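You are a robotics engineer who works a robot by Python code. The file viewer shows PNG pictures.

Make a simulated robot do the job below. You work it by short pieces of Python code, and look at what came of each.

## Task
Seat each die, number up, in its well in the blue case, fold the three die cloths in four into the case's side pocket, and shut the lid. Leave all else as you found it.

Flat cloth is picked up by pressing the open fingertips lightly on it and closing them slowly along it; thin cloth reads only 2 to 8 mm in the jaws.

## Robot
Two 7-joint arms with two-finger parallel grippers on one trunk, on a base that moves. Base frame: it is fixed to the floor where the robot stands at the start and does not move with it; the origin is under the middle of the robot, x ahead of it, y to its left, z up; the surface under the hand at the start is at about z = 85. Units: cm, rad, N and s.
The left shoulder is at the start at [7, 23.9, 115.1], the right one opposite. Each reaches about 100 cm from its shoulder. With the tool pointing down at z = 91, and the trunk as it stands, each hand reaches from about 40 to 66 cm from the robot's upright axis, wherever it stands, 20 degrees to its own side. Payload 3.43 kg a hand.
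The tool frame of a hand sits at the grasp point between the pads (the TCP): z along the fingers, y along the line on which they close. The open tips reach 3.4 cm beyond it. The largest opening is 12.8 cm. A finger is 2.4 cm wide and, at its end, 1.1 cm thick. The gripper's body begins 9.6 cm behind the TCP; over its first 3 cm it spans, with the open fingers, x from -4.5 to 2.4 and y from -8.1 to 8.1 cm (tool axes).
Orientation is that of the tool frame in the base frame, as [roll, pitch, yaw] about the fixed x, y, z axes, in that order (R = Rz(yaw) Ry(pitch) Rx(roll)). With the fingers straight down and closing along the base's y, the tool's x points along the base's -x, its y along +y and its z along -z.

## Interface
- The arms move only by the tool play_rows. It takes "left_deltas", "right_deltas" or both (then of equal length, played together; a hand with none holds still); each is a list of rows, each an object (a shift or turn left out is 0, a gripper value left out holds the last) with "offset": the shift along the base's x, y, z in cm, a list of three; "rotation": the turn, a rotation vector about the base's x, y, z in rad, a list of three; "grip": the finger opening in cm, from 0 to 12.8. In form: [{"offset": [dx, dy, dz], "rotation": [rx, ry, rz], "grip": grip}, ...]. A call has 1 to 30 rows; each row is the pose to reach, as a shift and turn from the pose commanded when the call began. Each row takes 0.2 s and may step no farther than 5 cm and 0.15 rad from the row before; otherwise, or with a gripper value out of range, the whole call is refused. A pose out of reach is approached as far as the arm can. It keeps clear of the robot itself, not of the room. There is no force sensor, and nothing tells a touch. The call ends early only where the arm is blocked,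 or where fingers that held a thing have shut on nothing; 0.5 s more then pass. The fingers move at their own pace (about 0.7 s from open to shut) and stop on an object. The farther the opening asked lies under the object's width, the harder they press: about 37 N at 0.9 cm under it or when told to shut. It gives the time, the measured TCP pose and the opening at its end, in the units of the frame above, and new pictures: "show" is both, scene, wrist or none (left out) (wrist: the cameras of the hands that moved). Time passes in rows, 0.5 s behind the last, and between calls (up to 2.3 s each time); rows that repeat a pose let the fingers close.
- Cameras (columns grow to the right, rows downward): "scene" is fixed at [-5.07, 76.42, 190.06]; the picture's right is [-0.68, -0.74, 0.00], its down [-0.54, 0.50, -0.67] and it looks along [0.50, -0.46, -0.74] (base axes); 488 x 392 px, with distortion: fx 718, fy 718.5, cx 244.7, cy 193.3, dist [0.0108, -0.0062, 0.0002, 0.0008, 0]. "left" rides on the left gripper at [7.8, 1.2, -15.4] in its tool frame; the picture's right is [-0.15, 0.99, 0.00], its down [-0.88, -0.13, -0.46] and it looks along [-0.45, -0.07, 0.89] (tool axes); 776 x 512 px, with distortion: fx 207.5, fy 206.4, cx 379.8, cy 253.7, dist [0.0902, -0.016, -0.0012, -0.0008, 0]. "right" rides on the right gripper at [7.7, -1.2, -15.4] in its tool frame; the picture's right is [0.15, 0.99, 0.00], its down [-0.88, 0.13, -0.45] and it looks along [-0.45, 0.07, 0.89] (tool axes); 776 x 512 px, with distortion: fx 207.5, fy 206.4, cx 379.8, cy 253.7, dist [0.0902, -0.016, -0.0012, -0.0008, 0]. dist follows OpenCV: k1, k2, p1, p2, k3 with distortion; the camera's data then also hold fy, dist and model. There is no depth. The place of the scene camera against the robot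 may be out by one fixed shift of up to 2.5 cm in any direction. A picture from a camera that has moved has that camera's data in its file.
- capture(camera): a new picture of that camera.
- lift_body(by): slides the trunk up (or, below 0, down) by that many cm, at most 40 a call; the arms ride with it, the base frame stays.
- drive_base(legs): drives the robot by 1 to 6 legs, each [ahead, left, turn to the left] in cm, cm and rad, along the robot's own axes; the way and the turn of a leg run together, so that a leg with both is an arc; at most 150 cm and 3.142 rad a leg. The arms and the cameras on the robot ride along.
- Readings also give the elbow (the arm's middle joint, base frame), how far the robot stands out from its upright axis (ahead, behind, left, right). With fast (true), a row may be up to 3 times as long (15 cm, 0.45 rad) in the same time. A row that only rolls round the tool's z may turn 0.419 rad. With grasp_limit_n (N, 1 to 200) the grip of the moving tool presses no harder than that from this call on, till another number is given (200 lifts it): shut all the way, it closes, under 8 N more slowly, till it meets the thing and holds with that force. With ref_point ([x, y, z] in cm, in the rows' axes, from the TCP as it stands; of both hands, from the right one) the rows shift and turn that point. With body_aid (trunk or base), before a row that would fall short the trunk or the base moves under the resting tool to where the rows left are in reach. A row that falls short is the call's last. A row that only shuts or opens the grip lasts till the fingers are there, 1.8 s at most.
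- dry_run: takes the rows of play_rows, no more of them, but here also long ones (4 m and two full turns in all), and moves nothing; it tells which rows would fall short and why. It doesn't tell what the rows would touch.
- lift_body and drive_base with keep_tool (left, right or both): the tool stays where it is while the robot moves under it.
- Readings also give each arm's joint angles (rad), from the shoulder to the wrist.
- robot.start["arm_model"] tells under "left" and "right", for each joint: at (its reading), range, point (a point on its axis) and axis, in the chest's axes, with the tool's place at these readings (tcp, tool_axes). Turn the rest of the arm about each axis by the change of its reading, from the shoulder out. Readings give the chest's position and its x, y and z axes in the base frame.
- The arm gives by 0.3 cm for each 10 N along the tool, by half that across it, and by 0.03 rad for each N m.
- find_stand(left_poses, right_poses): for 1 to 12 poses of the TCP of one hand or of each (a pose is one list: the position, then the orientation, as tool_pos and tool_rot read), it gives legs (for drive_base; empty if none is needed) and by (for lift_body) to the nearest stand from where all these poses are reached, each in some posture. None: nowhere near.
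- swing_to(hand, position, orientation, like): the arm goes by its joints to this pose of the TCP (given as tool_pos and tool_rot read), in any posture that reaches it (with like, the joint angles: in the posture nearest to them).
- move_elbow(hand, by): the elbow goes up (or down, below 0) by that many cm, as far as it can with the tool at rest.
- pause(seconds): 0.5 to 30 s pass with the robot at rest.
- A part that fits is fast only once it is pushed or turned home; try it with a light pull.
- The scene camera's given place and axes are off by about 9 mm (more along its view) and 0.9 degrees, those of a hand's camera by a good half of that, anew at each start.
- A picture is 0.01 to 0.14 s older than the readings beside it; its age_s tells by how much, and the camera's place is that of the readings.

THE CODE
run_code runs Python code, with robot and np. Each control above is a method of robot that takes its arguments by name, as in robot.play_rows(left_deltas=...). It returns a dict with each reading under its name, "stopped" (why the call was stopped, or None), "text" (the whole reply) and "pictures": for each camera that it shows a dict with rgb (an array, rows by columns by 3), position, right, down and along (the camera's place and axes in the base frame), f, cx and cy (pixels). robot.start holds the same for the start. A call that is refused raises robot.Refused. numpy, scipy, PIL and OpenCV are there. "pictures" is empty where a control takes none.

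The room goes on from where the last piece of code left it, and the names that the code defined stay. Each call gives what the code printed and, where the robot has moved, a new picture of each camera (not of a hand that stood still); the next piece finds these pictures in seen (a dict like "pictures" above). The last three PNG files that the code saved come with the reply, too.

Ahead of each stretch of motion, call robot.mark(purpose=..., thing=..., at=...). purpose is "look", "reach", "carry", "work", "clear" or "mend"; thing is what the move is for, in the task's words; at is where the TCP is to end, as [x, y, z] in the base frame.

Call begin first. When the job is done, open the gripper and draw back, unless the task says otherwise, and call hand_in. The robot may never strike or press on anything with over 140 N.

Request:
begin()

```text
The code runs in /workdir/runs/start0.
time: 0.0
left_tool_pos: [52.18, 29.7, 113.92]
left_tool_rot: [3.142, -0.002, -3.14]
left_opening: 12.79
left_joint angles: [2.208, 0.902, -1.803, 1.899, -1.119, 1.705, -2.159]
left_elbow: [30.8, 55.6, 131.8]
right_tool_pos: [50.64, -12.84, 116.44]
right_tool_rot: [-3.142, -0.002, 3.14]
right_opening: 12.79
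right_joint angles: [2.122, 0.574, -1.602, 1.873, -1.049, 1.684, -1.819]
right_elbow: [39.2, -44.5, 134.8]
trunk travel left (down, up): [-63.1, 30.9]
robot x, y, heading: [0.3, -0.07, 0.001]
stands out: [58.0, 30.0, 64.0, 51.0]
chest position: [0.44, 0.07, 115.08]
chest axes: [[1.0, 0.0, -0.0038], [0.0, 1.0, -0.0006], [0.0038, 0.0006, 1.0]]
at 0 s; pictures: scene, right, left
```

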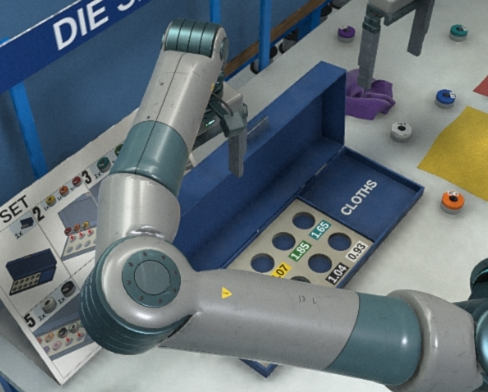

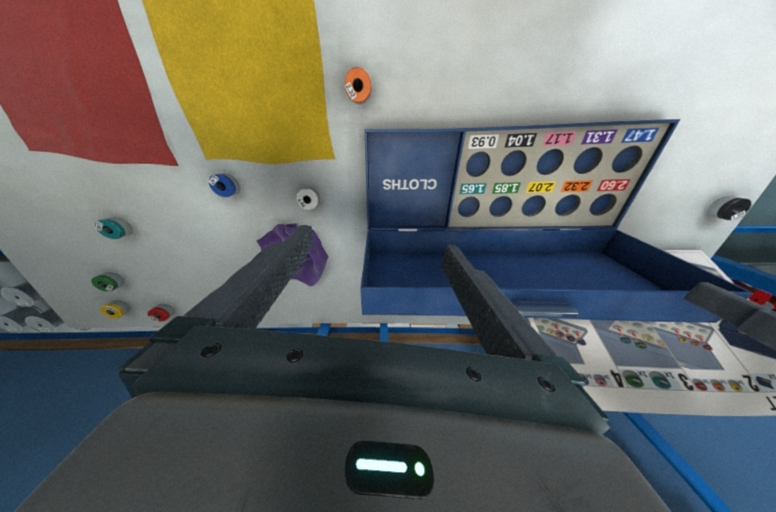

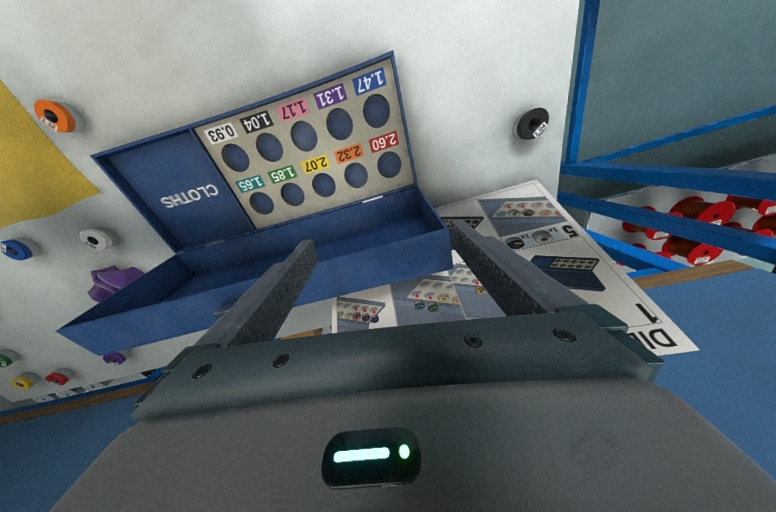

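```python
import cv2, os, pickle
from PIL import Image
print(os.getcwd())
S=robot.start
print(S.keys())
for k,v in S['pictures'].items():
    print(k,{a:(b if a!='rgb' else b.shape) for a,b in v.items()})
print(S['arm_model'])
def save(name,img,s=2):
    Image.fromarray(cv2.resize(img,None,fx=s,fy=s,interpolation=cv2.INTER_CUBIC)).save(name)
P0=S['pictures']
save('a.png',P0['scene']['rgb'],3)
save('b.png',P0['right']['rgb'][::-1,::-1].copy(),2)
save('c.png',P0['left']['rgb'][::-1,::-1].copy(),2)
```

```text
/workdir/runs/start0
dict_keys(['stopped', 'text', 'time', 'left_tool_pos', 'left_tool_rot', 'left_opening', 'left_joint angles', 'left_elbow', 'right_tool_pos', 'right_tool_rot', 'right_opening', 'right_joint angles', 'right_elbow', 'trunk travel left (down, up)', 'robot x, y, heading', 'stands out', 'chest position', 'chest axes', 'pictures', 'arm_model'])
scene {'position': array([ -5.07,  76.42, 190.06]), 'right': array([-0.6773, -0.7357,  0.    ]), 'down': array([-0.544 ,  0.5009, -0.6732]), 'along': array([ 0.4952, -0.456 , -0.7395]), 'f': 718.0, 'cx': 244.7, 'cy': 193.3, 'fy': 718.5, 'dist': array([ 0.0108, -0.0062,  0.0002,  0.0008,  0.    ]), 'model': 'radial', 'age_s': 0.071, 'rgb': (392, 488, 3)}
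right {'position': array([ 43.03, -14.09, 131.86]), 'right': array([-0.1461,  0.9892, -0.0013]), 'down': array([0.8818, 0.1307, 0.4531]), 'along': array([ 0.4484,  0.065 , -0.8914]), 'f': 207.5, 'cx': 379.8, 'cy': 253.7, 'fy': 206.4, 'dist': array([ 0.0902, -0.016 , -0.0012, -0.0008,  0.    ]), 'model': 'radial', 'age_s': 0.045, 'rgb': (512, 776, 3)}
left {'position': array([ 44.4 ,  30.71, 129.32]), 'right': array([ 0.1443,  0.9895, -0.0024]), 'down': array([ 0.8813, -0.1274,  0.455 ]), 'along': array([ 0.45  , -0.0678, -0.8905]), 'f': 207.5, 'cx': 379.8, 'cy': 253.7, 'fy': 206.4, 'dist': array([ 0.0902, -0.016 , -0.0012, -0.0008,  0.    ]), 'model': 'radial', 'age_s': 0.037, 'rgb': (512, 776, 3)}
{'left': {'at': [2.20732, 0.90164, -1.80327, 1.89822, -1.11806, 1.70501, -2.15897], 'range': [[-1.15192, 2.96706], [-0.40143, 2.56563], [-2.56563, 2.56563], [0.03491, 2.51327], [-2.86234, 2.86234], [-2.00713, 2.00713], [-3.00197, 3.00197]], 'point': [[6.56, 16.26, 0.07], [6.56, 23.87, 0.08], [12.96, 33.95, 4.85], [30.32, 55.49, 16.86], [38.57, 48.41, 19.77], [51.16, 29.55, 22.9], [51.19, 29.55, 17.4]], 'axis': [[0.0, -1.0, -0.0006], [-0.5974, -0.0005, 0.8019], [-0.4975, -0.7841, -0.3711], [0.4364, 0.1435, -0.8882], [-0.5499, 0.8239, -0.137], [0.8313, 0.5558, 0.0058], [-0.0067, -0.0005, 1.0]], 'slides': [False, False, False, False, False, False, False], 'tcp': [51.31, 29.56, -0.7], 'tool_axes': [[-1.0, -0.0011, -0.0067], [-0.0011, 1.0, 0.0005], [0.0067, 0.0005, -1.0]]}, 'right': {'at': [2.12145, 0.57369, -1.60291, 1.87221, -1.04929, 1.68494, -1.81863], 'range': [[-1.15192, 2.96706], [-0.40143, 2.56563], [-2.56563, 2.56563], [0.03491, 2.51327], [-2.86234, 2.86234], [-2.00713, 2.00713], [-3.00197, 3.00197]], 'point': [[6.56, -16.4, 0.05], [6.56, -24.02, 0.05], [15.74, -30.99, 5.73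], [38.71, -44.54, 19.82], [44.03, -35.05, 22.7], [49.63, -13.02, 25.36], [49.66, -13.01, 19.86]], 'axis': [[0.0, -1.0, -0.0006], [0.5266, 0.0005, -0.8501], [0.714, -0.543, 0.4419], [-0.5115, 0.0264, 0.8589], [0.2445, 0.9627, 0.1161], [-0.9691, 0.2467, -0.0046], [0.005, 0.0011, -1.0]], 'slides': [False, False, False, False, False, False, False], 'tcp': [49.75, -12.99, 1.76], 'tool_axes': [[-1.0, 0.0015, -0.005], [0.0015, 1.0, 0.0011], [0.005, 0.0011, -1.0]]}}
at 0 s; pictures: a.png, b.png, c.png
```

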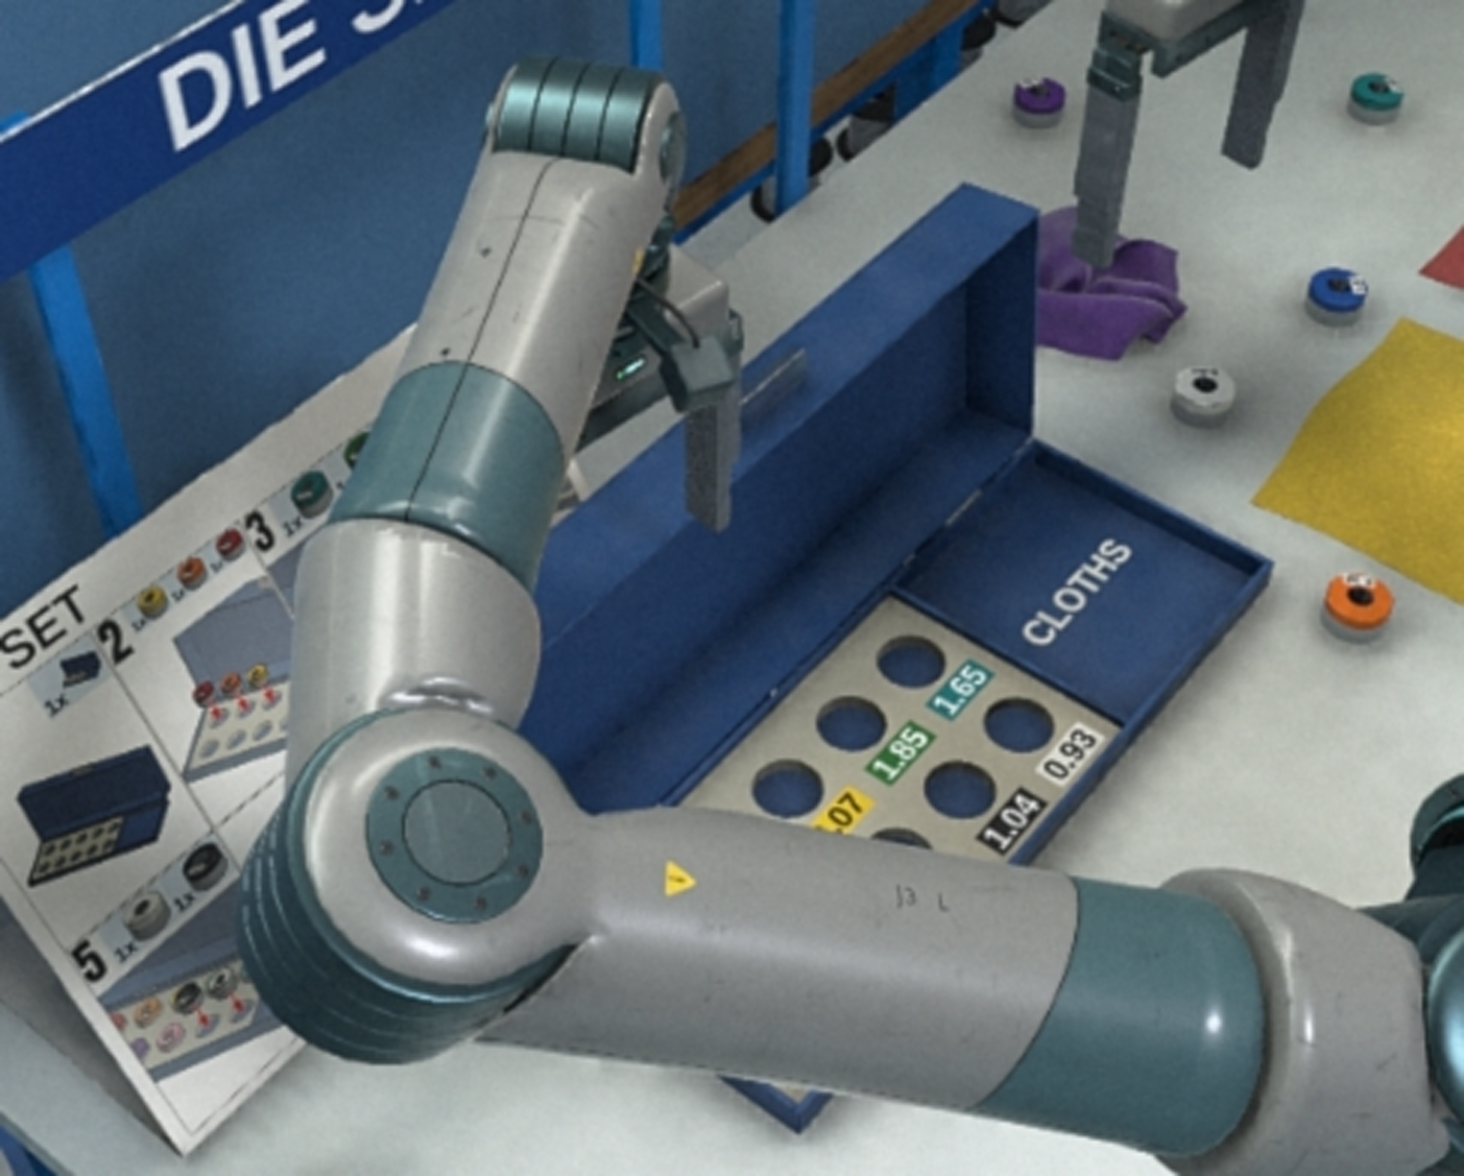

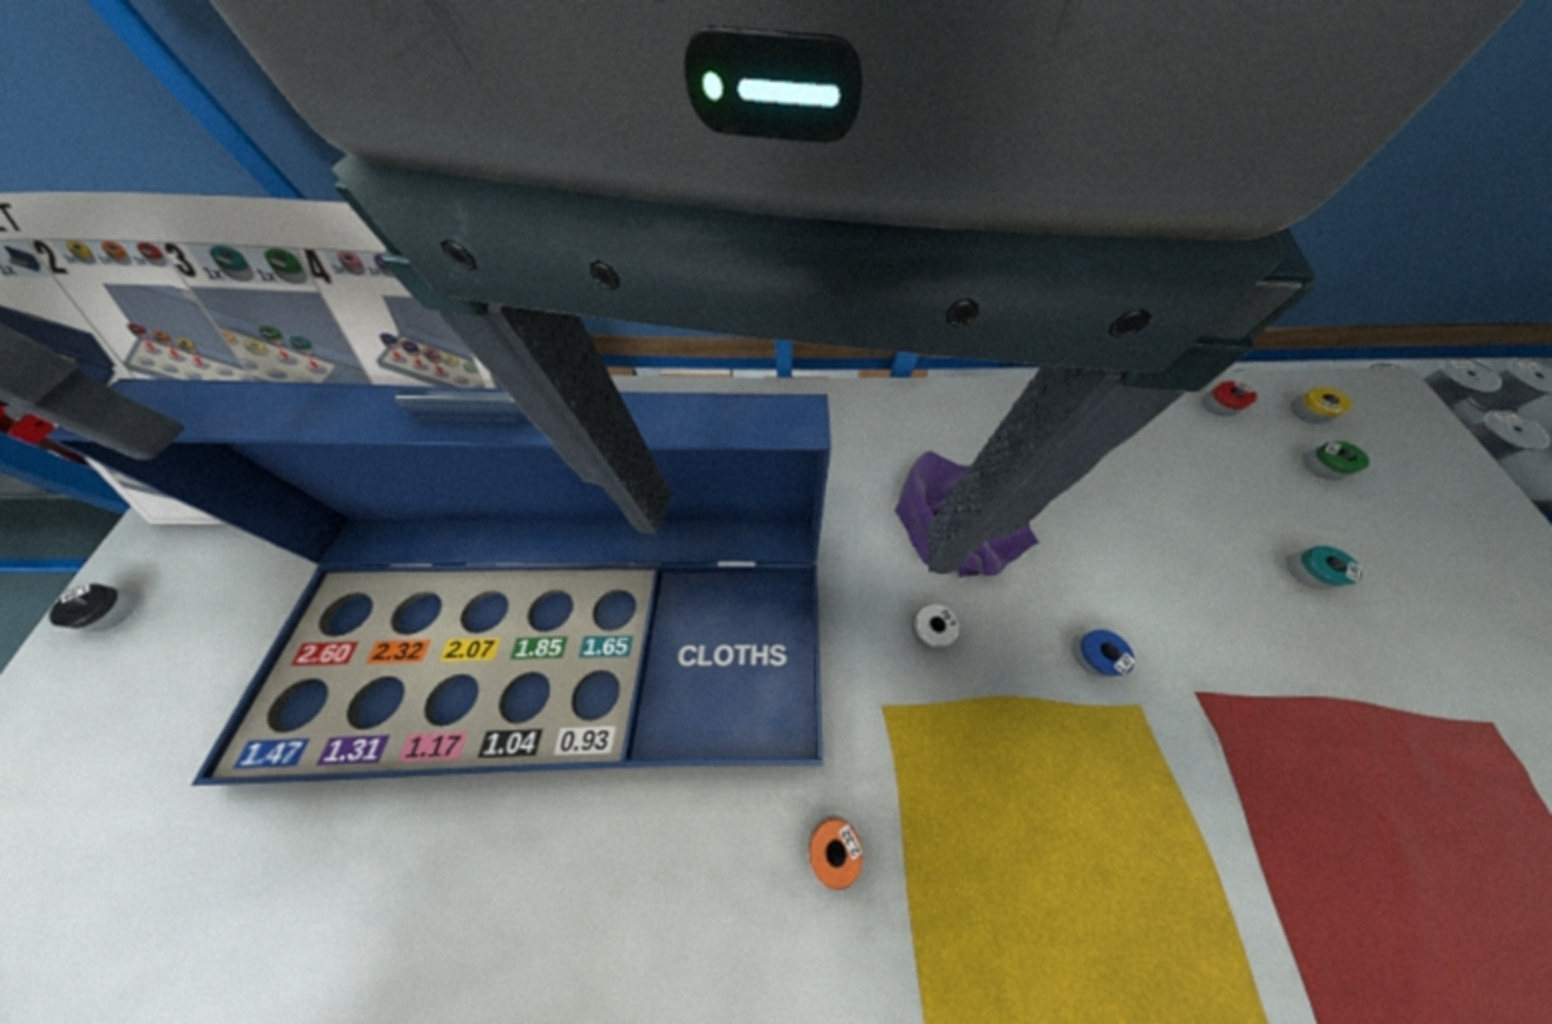

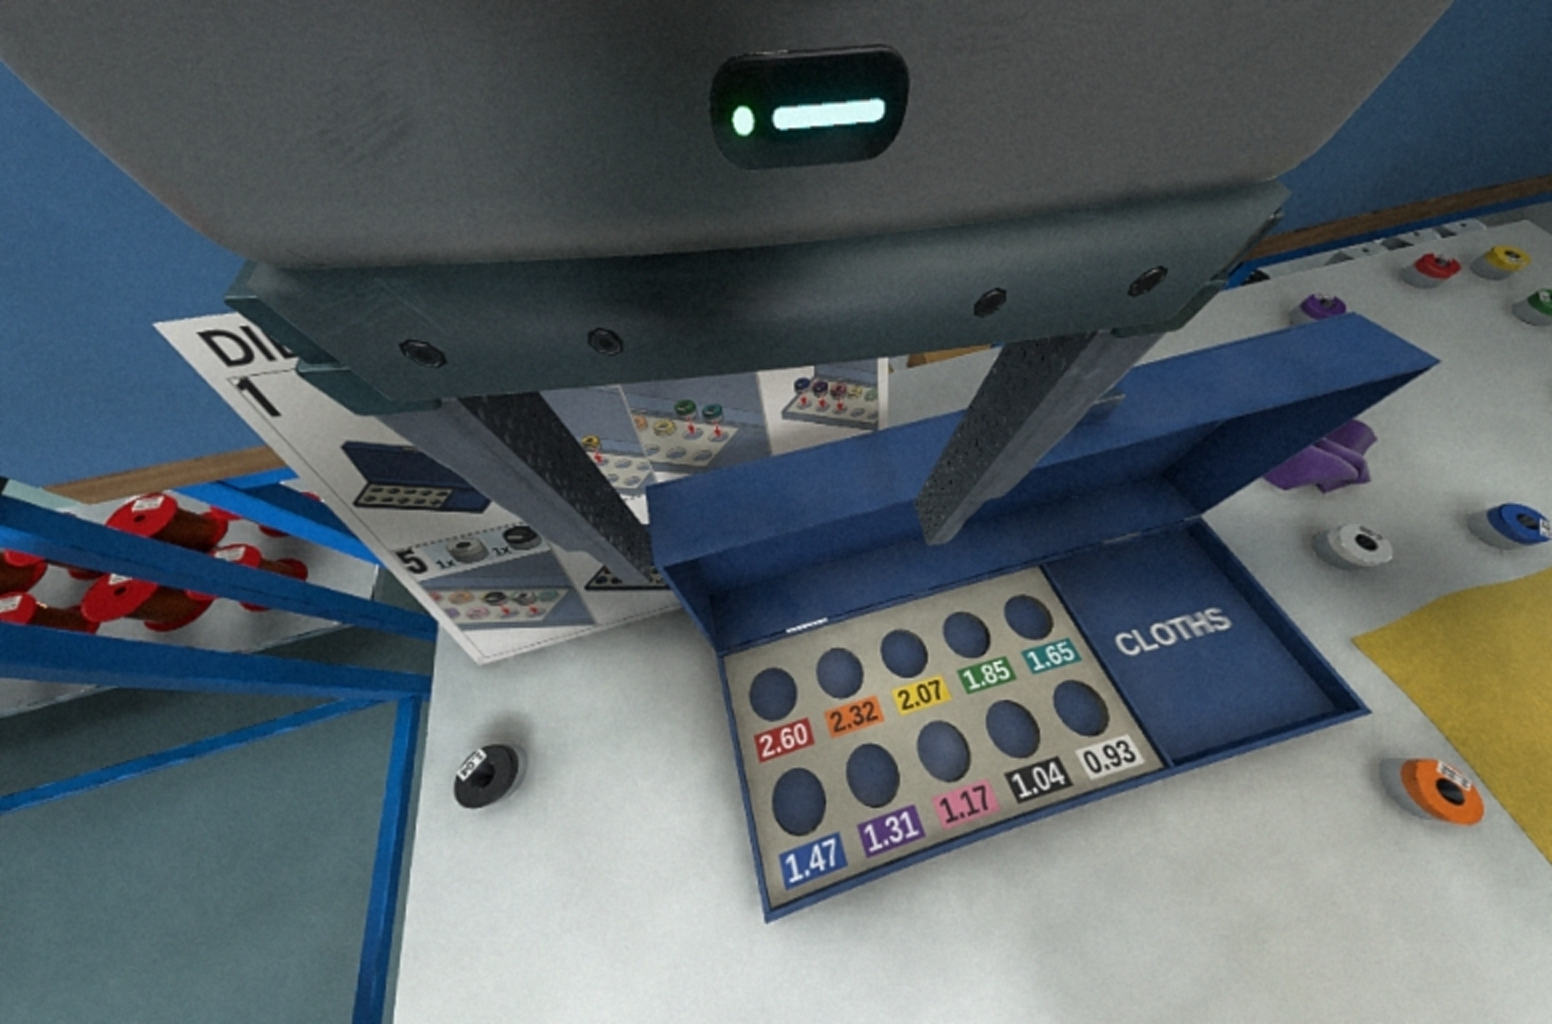

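```python
from scipy.spatial.transform import Rotation as Rot
from scipy.optimize import least_squares
np.set_printoptions(precision=2,suppress=True,linewidth=160)
def Kof(p): return np.array([[p['f'],0,p['cx']],[0,p.get('fy',p['f']),p['cy']],[0,0,1.]])
def Rof(p):
    M=np.array([p['right'],p['down'],p['along']],float)
    U,_,Vt=np.linalg.svd(M); return U@Vt
def proj(p,X):
    X=np.asarray(X,float); sh=X.shape[:-1]
    c=(X.reshape(-1,3)-p['position'])@Rof(p).T
    z=np.maximum(c[:,2],1e-3)
    x=c[:,0]/z;y=c[:,1]/z
    k1,k2,p1,p2,k3=p['dist']
    r2=x*x+y*y
    bad=(r2>4.6)|(c[:,2]<=0)
    rad=1+k1*r2+k2*r2*r2+k3*r2**3
    xd=x*rad+2*p1*x*y+p2*(r2+2*x*x); yd=y*rad+p1*(r2+2*y*y)+2*p2*x*y
    uv=np.stack([p['f']*xd+p['cx'],p['fy']*yd+p['cy']],-1)
    uv[bad]=-1000
    return uv.reshape(sh+(2,))
def ray(p,uv):
    uv=np.asarray(uv,float).reshape(-1,2)
    xd=(uv[:,0]-p['cx'])/p['f'];yd=(uv[:,1]-p['cy'])/p['fy']
    k1,k2,p1,p2,k3=p['dist']
    x=xd.copy();y=yd.copy()
    for i in range(60):
        r2=x*x+y*y
        rad=1+k1*r2+k2*r2*r2+k3*r2**3
        x=(xd-(2*p1*x*y+p2*(r2+2*x*x)))/rad; y=(yd-(p1*(r2+2*y*y)+2*p2*x*y))/rad
    d=np.stack([x,y,np.ones_like(x)],-1)@Rof(p)
    return d/np.linalg.norm(d,axis=1,keepdims=True)
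def onz(p,uv,z):
    d=ray(p,uv); t=(z-p['position'][2])/d[:,2]
    return np.squeeze(p['position']+d*t[:,None])
def tri(*obs):
    A=np.zeros((3,3));b=np.zeros(3)
    for p,uv in obs:
        d=ray(p,uv)[0];M=np.eye(3)-np.outer(d,d);A+=M;b+=M@p['position']
    X=np.linalg.solve(A,b)
    return X,[np.round(proj(p,X)-uv,1) for p,uv in obs]
def ortho(p,xr,yr,z,s=10,grid=5,name=None,lab=True):
    # up = +x, left = +y
    xs=np.arange(xr[1],xr[0],-1/s);ys=np.arange(yr[1],yr[0],-1/s)
    Y,X=np.meshgrid(ys,xs)
    uv=proj(p,np.stack([X,Y,np.full_like(X,z)],-1)).astype(np.float32)
    im=cv2.remap(p['rgb'],uv[...,0],uv[...,1],cv2.INTER_CUBIC)
    if grid:
        ov=im.copy()
        for x in np.arange(np.ceil(xr[0]/grid)*grid,xr[1],grid):
            r=int(round((xr[1]-x)*s));cv2.line(ov,(0,r),(im.shape[1],r),(255,255,0),1)
        for y in np.arange(np.ceil(yr[0]/grid)*grid,yr[1],grid):
            c=int(round((yr[1]-y)*s));cv2.line(ov,(c,0),(c,im.shape[0]),(255,255,0),1)
        im=cv2.addWeighted(ov,0.3,im,0.7,0)
        for x in np.arange(np.ceil(xr[0]/grid)*grid,xr[1],grid):
            r=int(round((xr[1]-x)*s));cv2.putText(im,'%g'%x,(2,r-2),0,0.45,(255,0,0),1,cv2.LINE_AA)
        for y in np.arange(np.ceil(yr[0]/grid)*grid,yr[1],grid):
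            c=int(round((yr[1]-y)*s));cv2.putText(im,'%g'%y,(c+2,12),0,0.45,(255,0,0),1,cv2.LINE_AA)
    if name: Image.fromarray(im).save(name)
    return im
def crop(p,box,s=5,name=None,flip=False):
    u0,v0,u1,v1=box
    im=cv2.resize(p['rgb'][v0:v1,u0:u1],None,fx=s,fy=s,interpolation=cv2.INTER_CUBIC)
    st=10 if (u1-u0)<=200 else 20
    for u in range((u0//st+1)*st,u1,st):
        c=int((u-u0+0.5)*s);cv2.line(im,(c,0),(c,8),(255,0,0),1);cv2.putText(im,str(u),(c-12,20),0,0.4,(255,0,0),1,cv2.LINE_AA)
    for v in range((v0//st+1)*st,v1,st):
        r=int((v-v0+0.5)*s);cv2.line(im,(0,r),(8,r),(255,0,0),1);cv2.putText(im,str(v),(10,r+4),0,0.4,(255,0,0),1,cv2.LINE_AA)
    if name: Image.fromarray(im).save(name)
    return im
ortho(P0['right'],(15,105),(-85,65),85,10,name='a.png')
ortho(P0['left'],(15,105),(-85,65),85,10,name='b.png')
ortho(P0['scene'],(15,105),(-85,65),85,10,name='c.png');
```

```text
at 0 s; pictures: a.png, b.png, c.png
```

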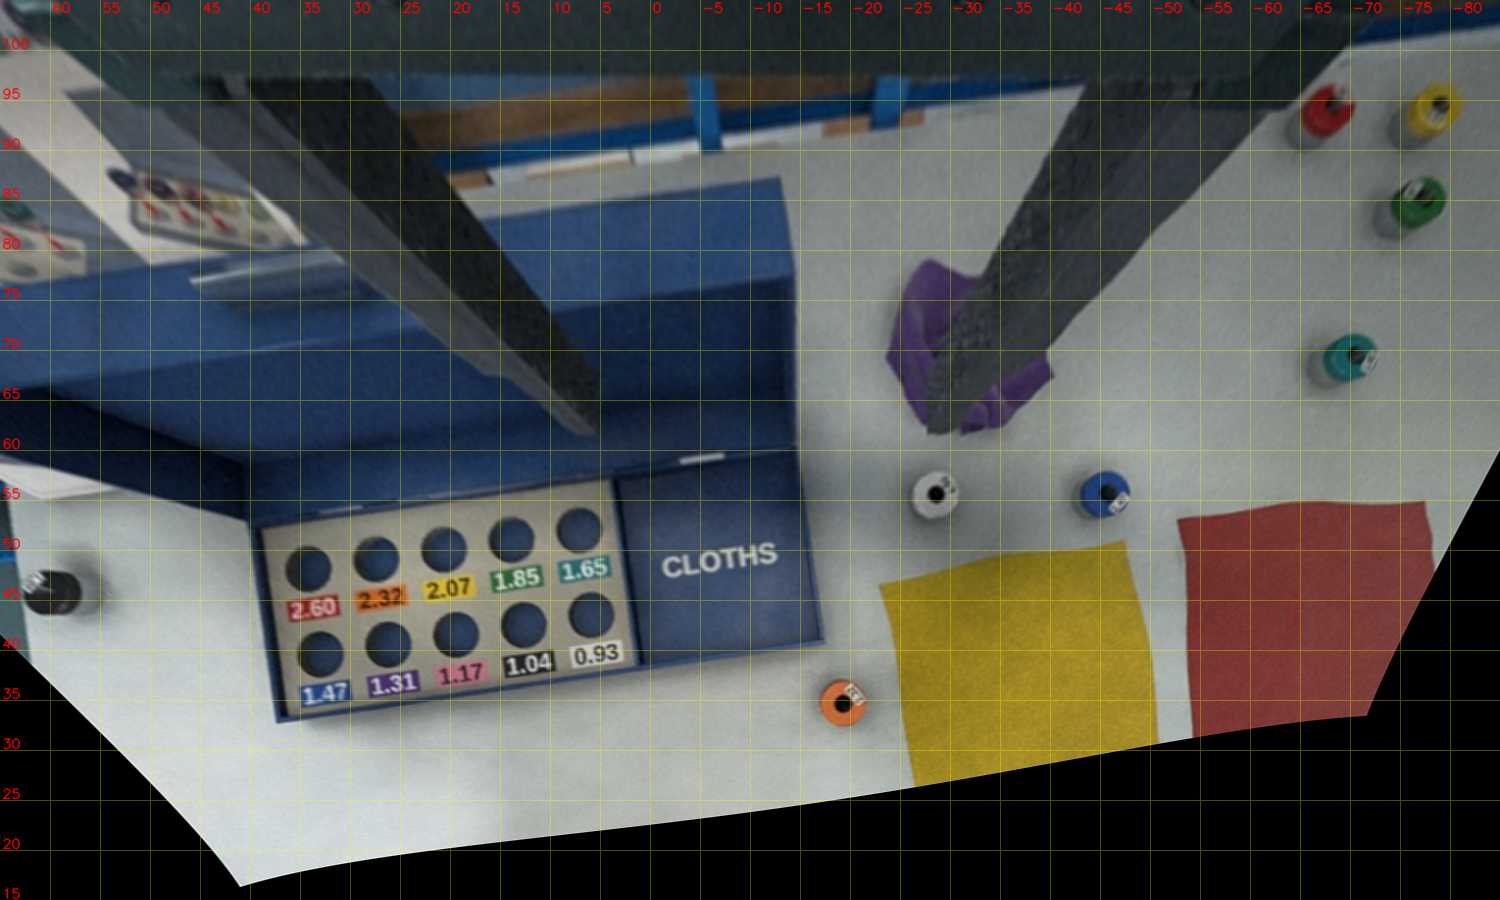

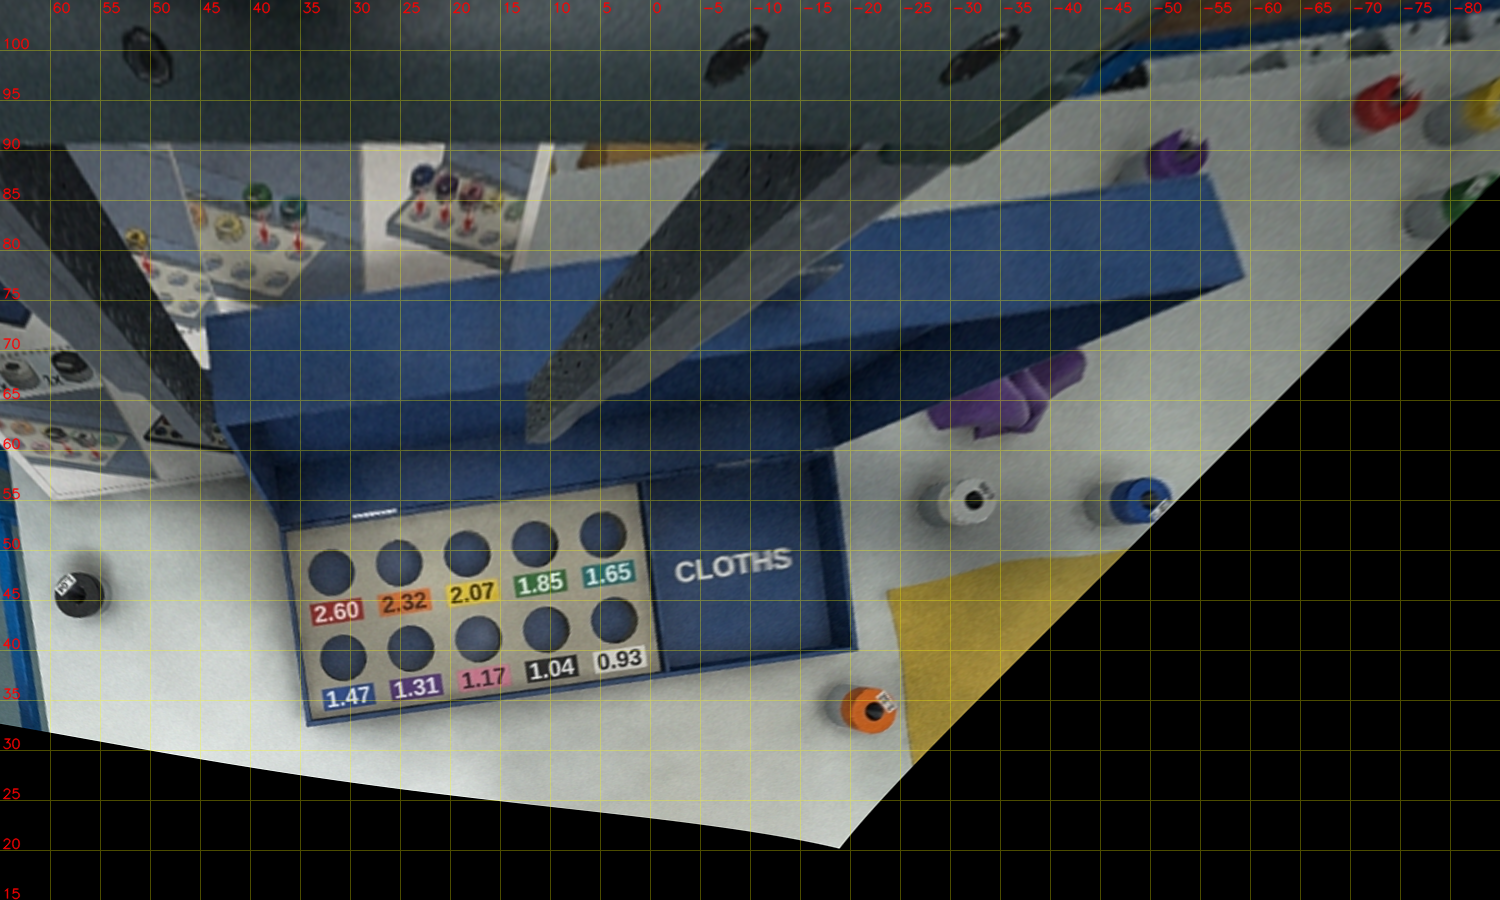

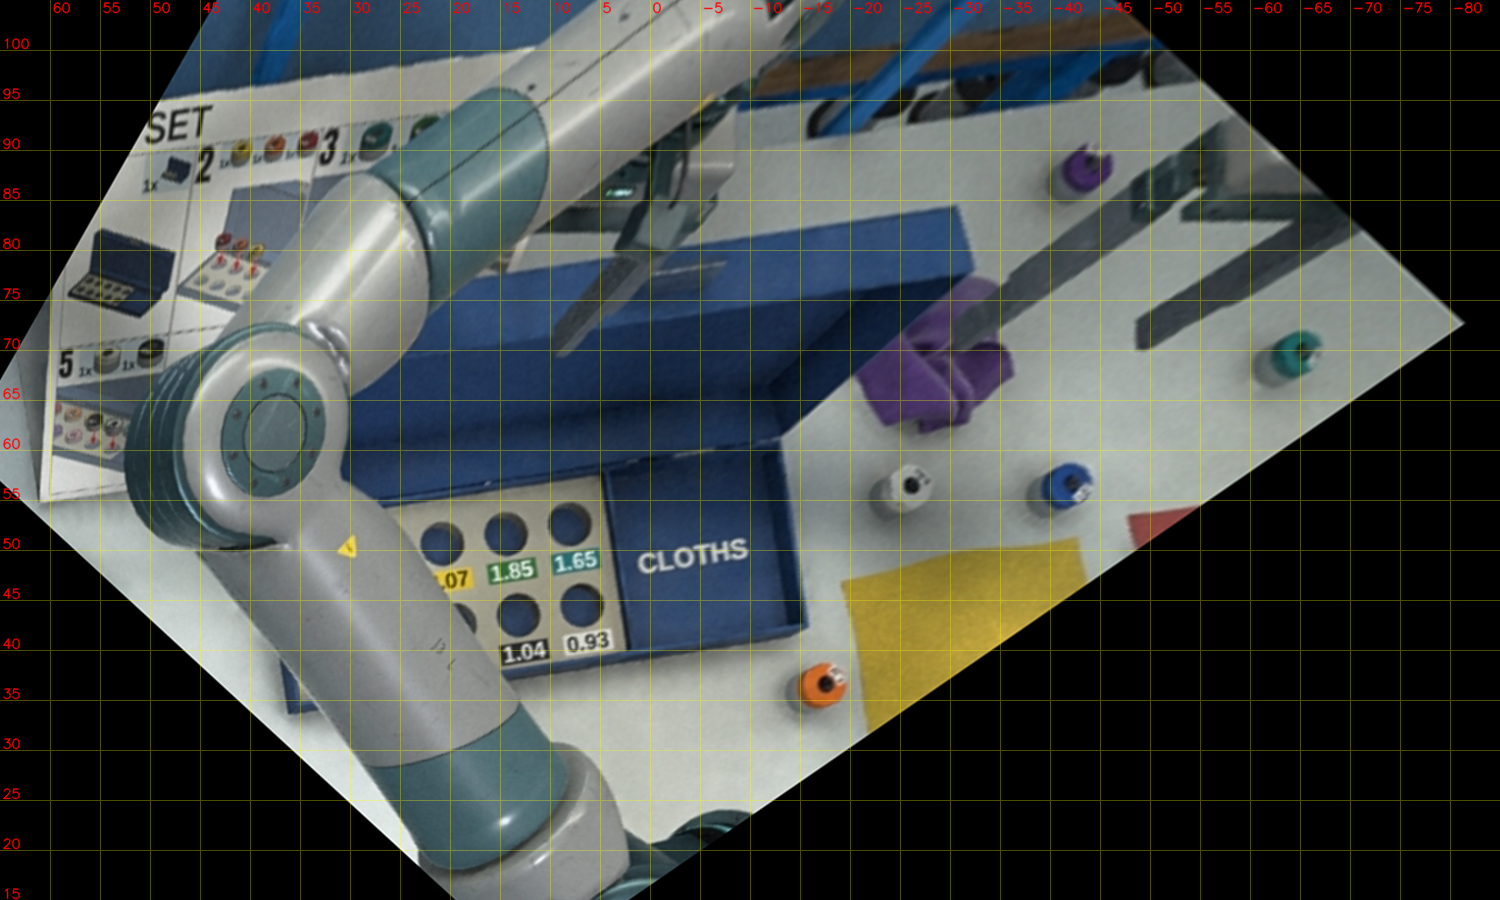

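```python
crop(P0['right'],(340,100,700,330),4,'a.png')
crop(P0['left'],(40,30,470,370),3,'b.png')
im=np.concatenate([cv2.resize(P0['left']['rgb'][170:370,320:710][::-1,::-1].copy(),None,fx=4,fy=4,interpolation=cv2.INTER_CUBIC),
 cv2.resize(P0['right']['rgb'][300:430,386:776][::-1,::-1].copy(),None,fx=4,fy=4,interpolation=cv2.INTER_CUBIC)],0)
Image.fromarray(im).save('c.png')
```

```text
at 0 s; pictures: a.png, b.png, c.png
```

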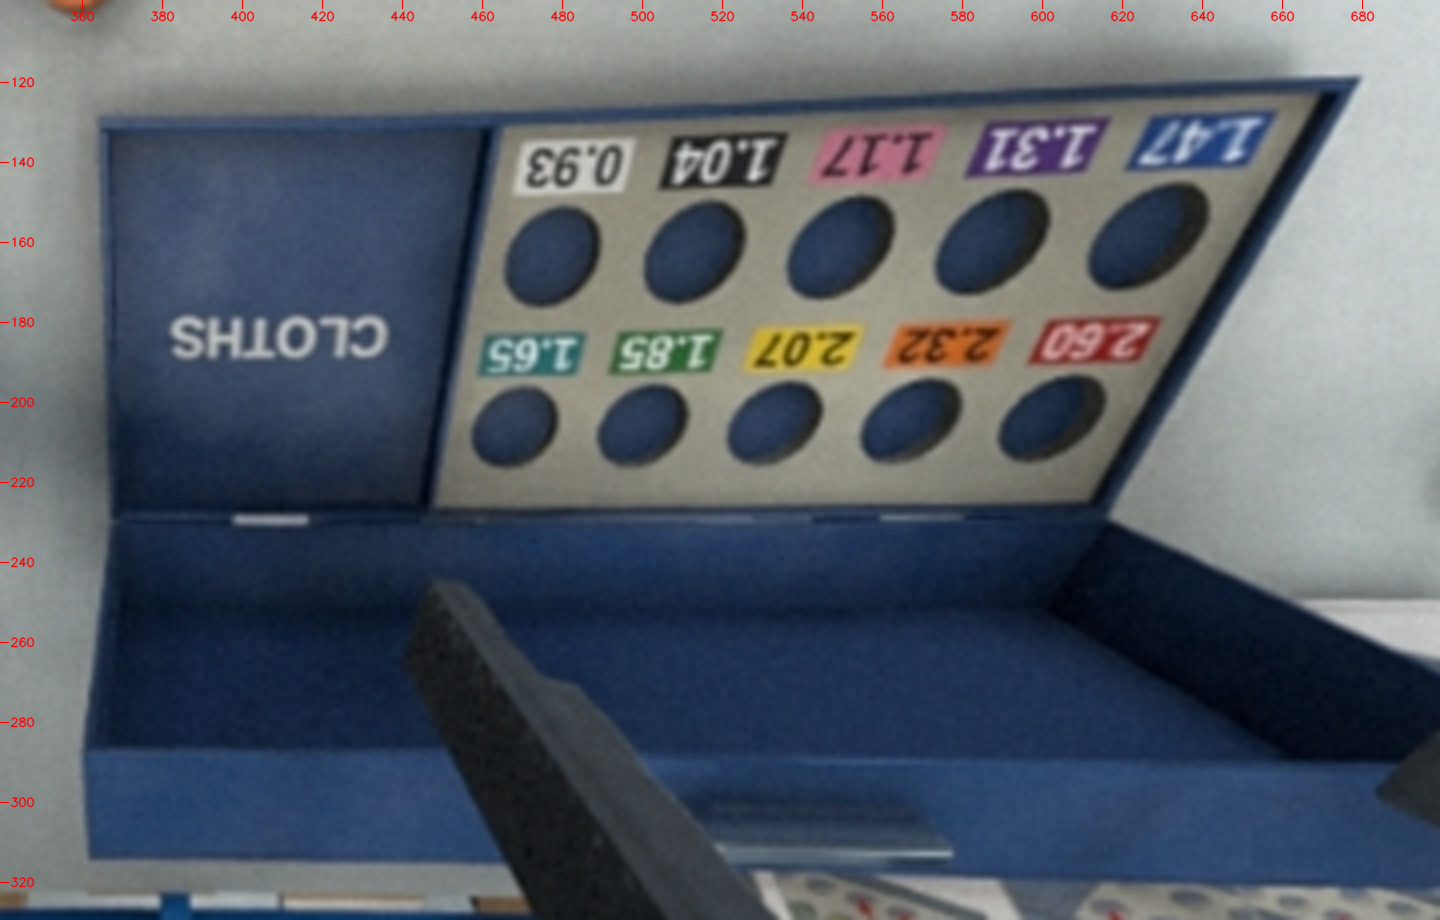

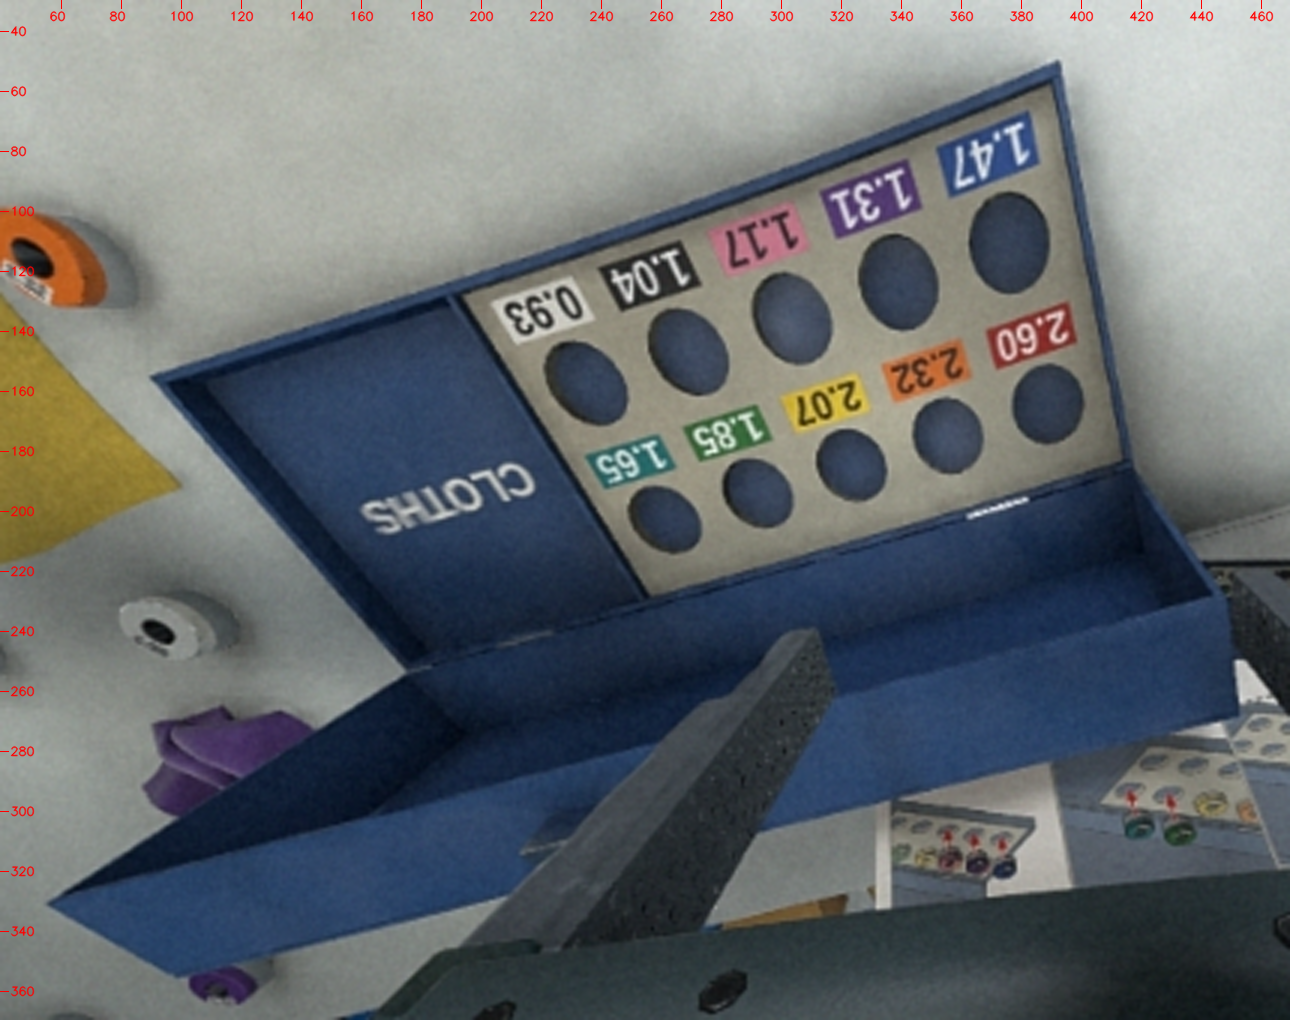

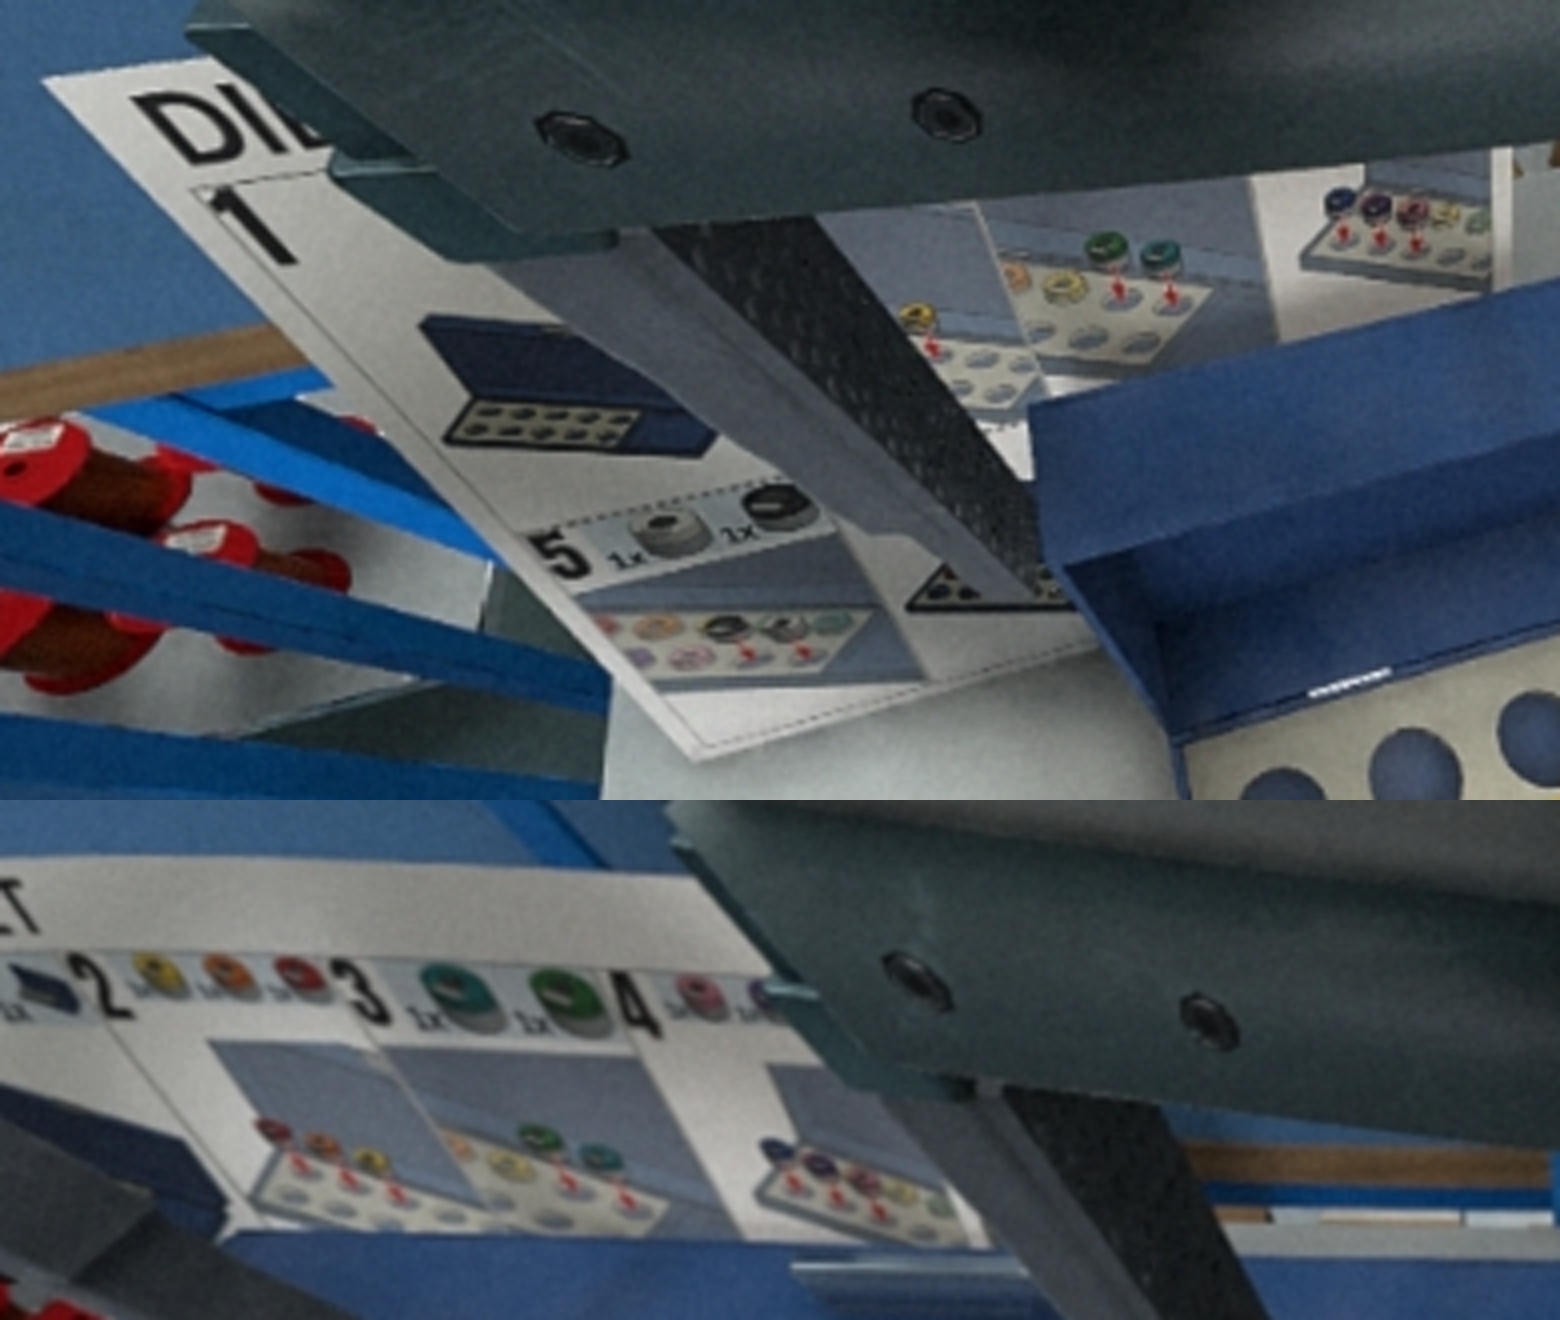

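```python
def cp(box0,s,X,Y): return np.array([box0[0]+(X+0.5)/s-0.5,box0[1]+(Y+0.5)/s-0.5])
R_=lambda X,Y:(P0['right'],cp((340,100),4,X,Y))
L_=lambda X,Y:(P0['left'],cp((40,30),3,X,Y))
S_=lambda X,Y:(P0['scene'],cp((0,0),3,X,Y))
Rf=lambda X,Y:(P0['right'],np.array([775,511])-cp((0,0),2,X,Y))
Lf=lambda X,Y:(P0['left'],np.array([775,511])-cp((0,0),2,X,Y))
pts={'FR':[R_(101,117),L_(151,377),S_(1272,563)],'FL':[R_(1361,76),L_(1059,61)],'BR':[R_(112,519),L_(406,672),S_(1033,437)],'BL':[R_(1112,517),L_(1134,466)],
'lidrimR':[R_(83,750),L_(48,903),S_(1039,209)],'lidtopR':[R_(89,858),L_(177,977),S_(965,183)],
'w093':[R_(552,256),L_(586,383),S_(1019,725)],'w147':[R_(1148,236),L_(1009,242)],'w165':[R_(514,426),L_(665,519),S_(911,662)],'w260':[R_(1052,418),L_(1048,404)],
'ycorner':[Rf(884,706),L_(181,487),S_(1253,499)],
'white':[Rf(938,625),L_(158,632),S_(1205,385)],'orange':[Rf(836,853),L_(32,260),S_(1360,596)],'blue':[Rf(1111,652),Lf(1528,523),S_(1342,285)],
'black':[Rf(82,606),Lf(484,777)],'red':[Rf(1237,392),Lf(1441,265)],'yellow':[Rf(1331,400),Lf(1512,258)],
'pocketfloorFR':[L_(203,385),S_(1243,578)],'CLOTHS_O':[R_(281,338),L_(462,496),S_(1072,602)],
}
for k,o in pts.items():
    X,e=tri(*o[:2]); s=k+' '+str(X)+' '+str(e)
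    if len(o)>2: s+=' | scene err '+str(proj(o[2][0],X)-o[2][1])
    print(s)
```

```text
FR [ 40.57 -17.12  88.09] [array([ 0.2, -1.7]), array([1.3, 1.7])] | scene err [14.76 -9.57]
FL [33.26 34.11 88.  ] [array([ 0.5, -0.5]), array([0. , 0.7])]
BR [ 59.1  -14.47  88.55] [array([ 0.1, -0.5]), array([0.1, 0.6])] | scene err [ 14.07 -10.67]
BL [51.92 36.72 88.33] [array([ 0.5, -0.8]), array([0., 1.])]
lidrimR [ 60.98 -14.27 107.26] [array([ 0.2, -1.3]), array([-0.2,  1.5])] | scene err [ 15.49 -12.18]
lidtopR [ 66.59 -13.49 106.72] [array([ 0.1, -0.8]), array([-0.3,  0.9])] | scene err [ 14.97 -12.71]
w093 [43.22  4.95 87.21] [array([ 0.5, -1.2]), array([0.5, 1.3])] | scene err [13.05 -9.14]
w147 [39.56 30.71 87.28] [array([ 0.7, -0.8]), array([0.1, 1. ])]
w165 [51.3   6.04 87.23] [array([ 0.3, -0.8]), array([0.3, 0.9])] | scene err [13.13 -9.59]
w260 [47.68 31.86 87.29] [array([ 0.4, -0.7]), array([0.1, 0.8])]
ycorner [ 46.24 -22.96  85.65] [array([ 0.1, -1.4]), array([0.9, 1.4])] | scene err [13.78 -8.72]
white [ 54.39 -27.55  88.46] [array([ 0.1, -1. ]), array([0.4, 1. ])] | scene err [ 14.66 -10.54]
orange [ 34.91 -18.98  87.88] [array([ 0.2, -2.1]), array([1.6, 1.9])] | scene err [14.93 -8.89]
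blue [ 54.31 -43.3   88.68] [array([ 0. , -1.8]), array([0.7, 1.7])] | scene err [ 14.22 -10.1 ]
black [45.42 55.65 87.65] [array([ 0.4, -0.4]), array([-0.1,  0.7])]
red [ 89.12 -62.63  89.87] [array([-0. ,  0.1]), array([ 0. , -0.1])]
yellow [ 88.68 -71.89  90.13] [array([-0.1,  0.1]), array([ 0. , -0.1])]
pocketfloorFR [40.89 -9.75 90.94] [array([10.4, -3.8]), array([ 2. , -6.7])]
CLOTHS_O [48.69 -6.85 85.68] [array([ 0.3, -1.3]), array([0.6, 1.4])] | scene err [ 13.61 -10.56]
at 0 s; pictures: none, as the robot has not moved
```

```python
AM=S['arm_model']
def fk(h,q,full=False):
    m=AM[h];R=np.eye(3);t=np.zeros(3);P=[]
    for i in range(7):
        a=np.array(m['axis'][i]);a=a/np.linalg.norm(a);p=np.array(m['point'][i])
        P.append(R@p+t)
        Ri=Rot.from_rotvec(a*(q[i]-m['at'][i])).as_matrix()
        t=t+R@(p-Ri@p);R=R@Ri
    pos=R@np.array(m['tcp'])+t; Rt=R@np.array(m['tool_axes']).T
    return (pos,Rt,P) if full else (pos,Rt)
TH=np.radians(8.1)
def Rz(a): return Rot.from_rotvec([0,0,a]).as_matrix()
RD=np.diag([-1.,1,-1])
def Rtool(yaw,tilt=0,roll=0):
    # yaw about z; tilt>0: fingers point outward (toward the yawed +x)
    return Rz(yaw)@Rot.from_rotvec([0,-tilt,0]).as_matrix()@Rot.from_rotvec([roll,0,0]).as_matrix()@RD
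def rpy(R): return Rot.from_matrix(R).as_euler('xyz')
def pose(p,R): return [float(x) for x in list(p)+list(rpy(R))]
print(Rtool(0,0.3)[:,2])
for nm,p in [('yellow',(88.7,-71.9,90)),('red',(89,-62.6,90)),('teal',(66,-66,90)),('purple',(86,-44,90)),('orange',(35,-19,90)),('w232',(48.6,25.4,91))]:
    for t in (0,0.26):
        r=robot.find_stand(right_poses=[pose(p,Rtool(TH,t))])
        print(nm,t,r['text'] if isinstance(r,dict) else r)
r=robot.find_stand(right_poses=[pose((88.7,-71.9,90),Rtool(TH,.26))],left_poses=[pose((89,-62.6,90),Rtool(TH,.26))]);print(r)
r=robot.find_stand(right_poses=[pose((88.7,-71.9,90),Rtool(TH,.26)),pose((49.5,19,91),Rtool(TH,.26))]);print(r)
```

```text
[ 0.3   0.   -0.96]
yellow 0 legs: [[22.5, -37.5, 0.0]]
by: 0.0
yellow 0.26 legs: [[15.0, -22.5, 0.0], [0.0, 0.0, 0.262]]
by: 0.0
red 0 legs: [[22.5, -37.5, 0.0]]
by: 0.0
red 0.26 legs: [[15.0, -15.0, 0.0], [0.0, 0.0, 0.262]]
by: 0.0
teal 0 legs: [[15.0, 0.0, 0.0]]
by: 0.0
teal 0.26 legs: [[7.5, -7.5, 0.0]]
by: 0.0
purple 0 legs: [[15.0, -7.5, 0.0], [0.0, 0.0, 0.262]]
by: 0.0
purple 0.26 legs: [[15.0, -7.5, 0.0]]
by: 0.0
orange 0 legs: [[-7.5, 0.0, 0.0]]
by: 0.0
orange 0.26 legs: []
by: 20.0
w232 0 legs: [[0.0, 7.5, 0.0]]
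by: 0.0
w232 0.26 legs: []
by: 0.0
{'stopped': None, 'text': 'legs: [[22.5, -60.0, 0.0]]\nby: 0.0', 'legs': [[22.5, -60.0, 0.0]], 'by': 0.0, 'pictures': {}}
{'stopped': None, 'text': 'legs: [[15.0, -22.5, 0.0], [0.0, 0.0, 0.524]]\nby: 0.0', 'legs': [[15.0, -22.5, 0.0], [0.0, 0.0, 0.524]], 'by': 0.0, 'pictures': {}}
at 0 s; pictures: scene
```

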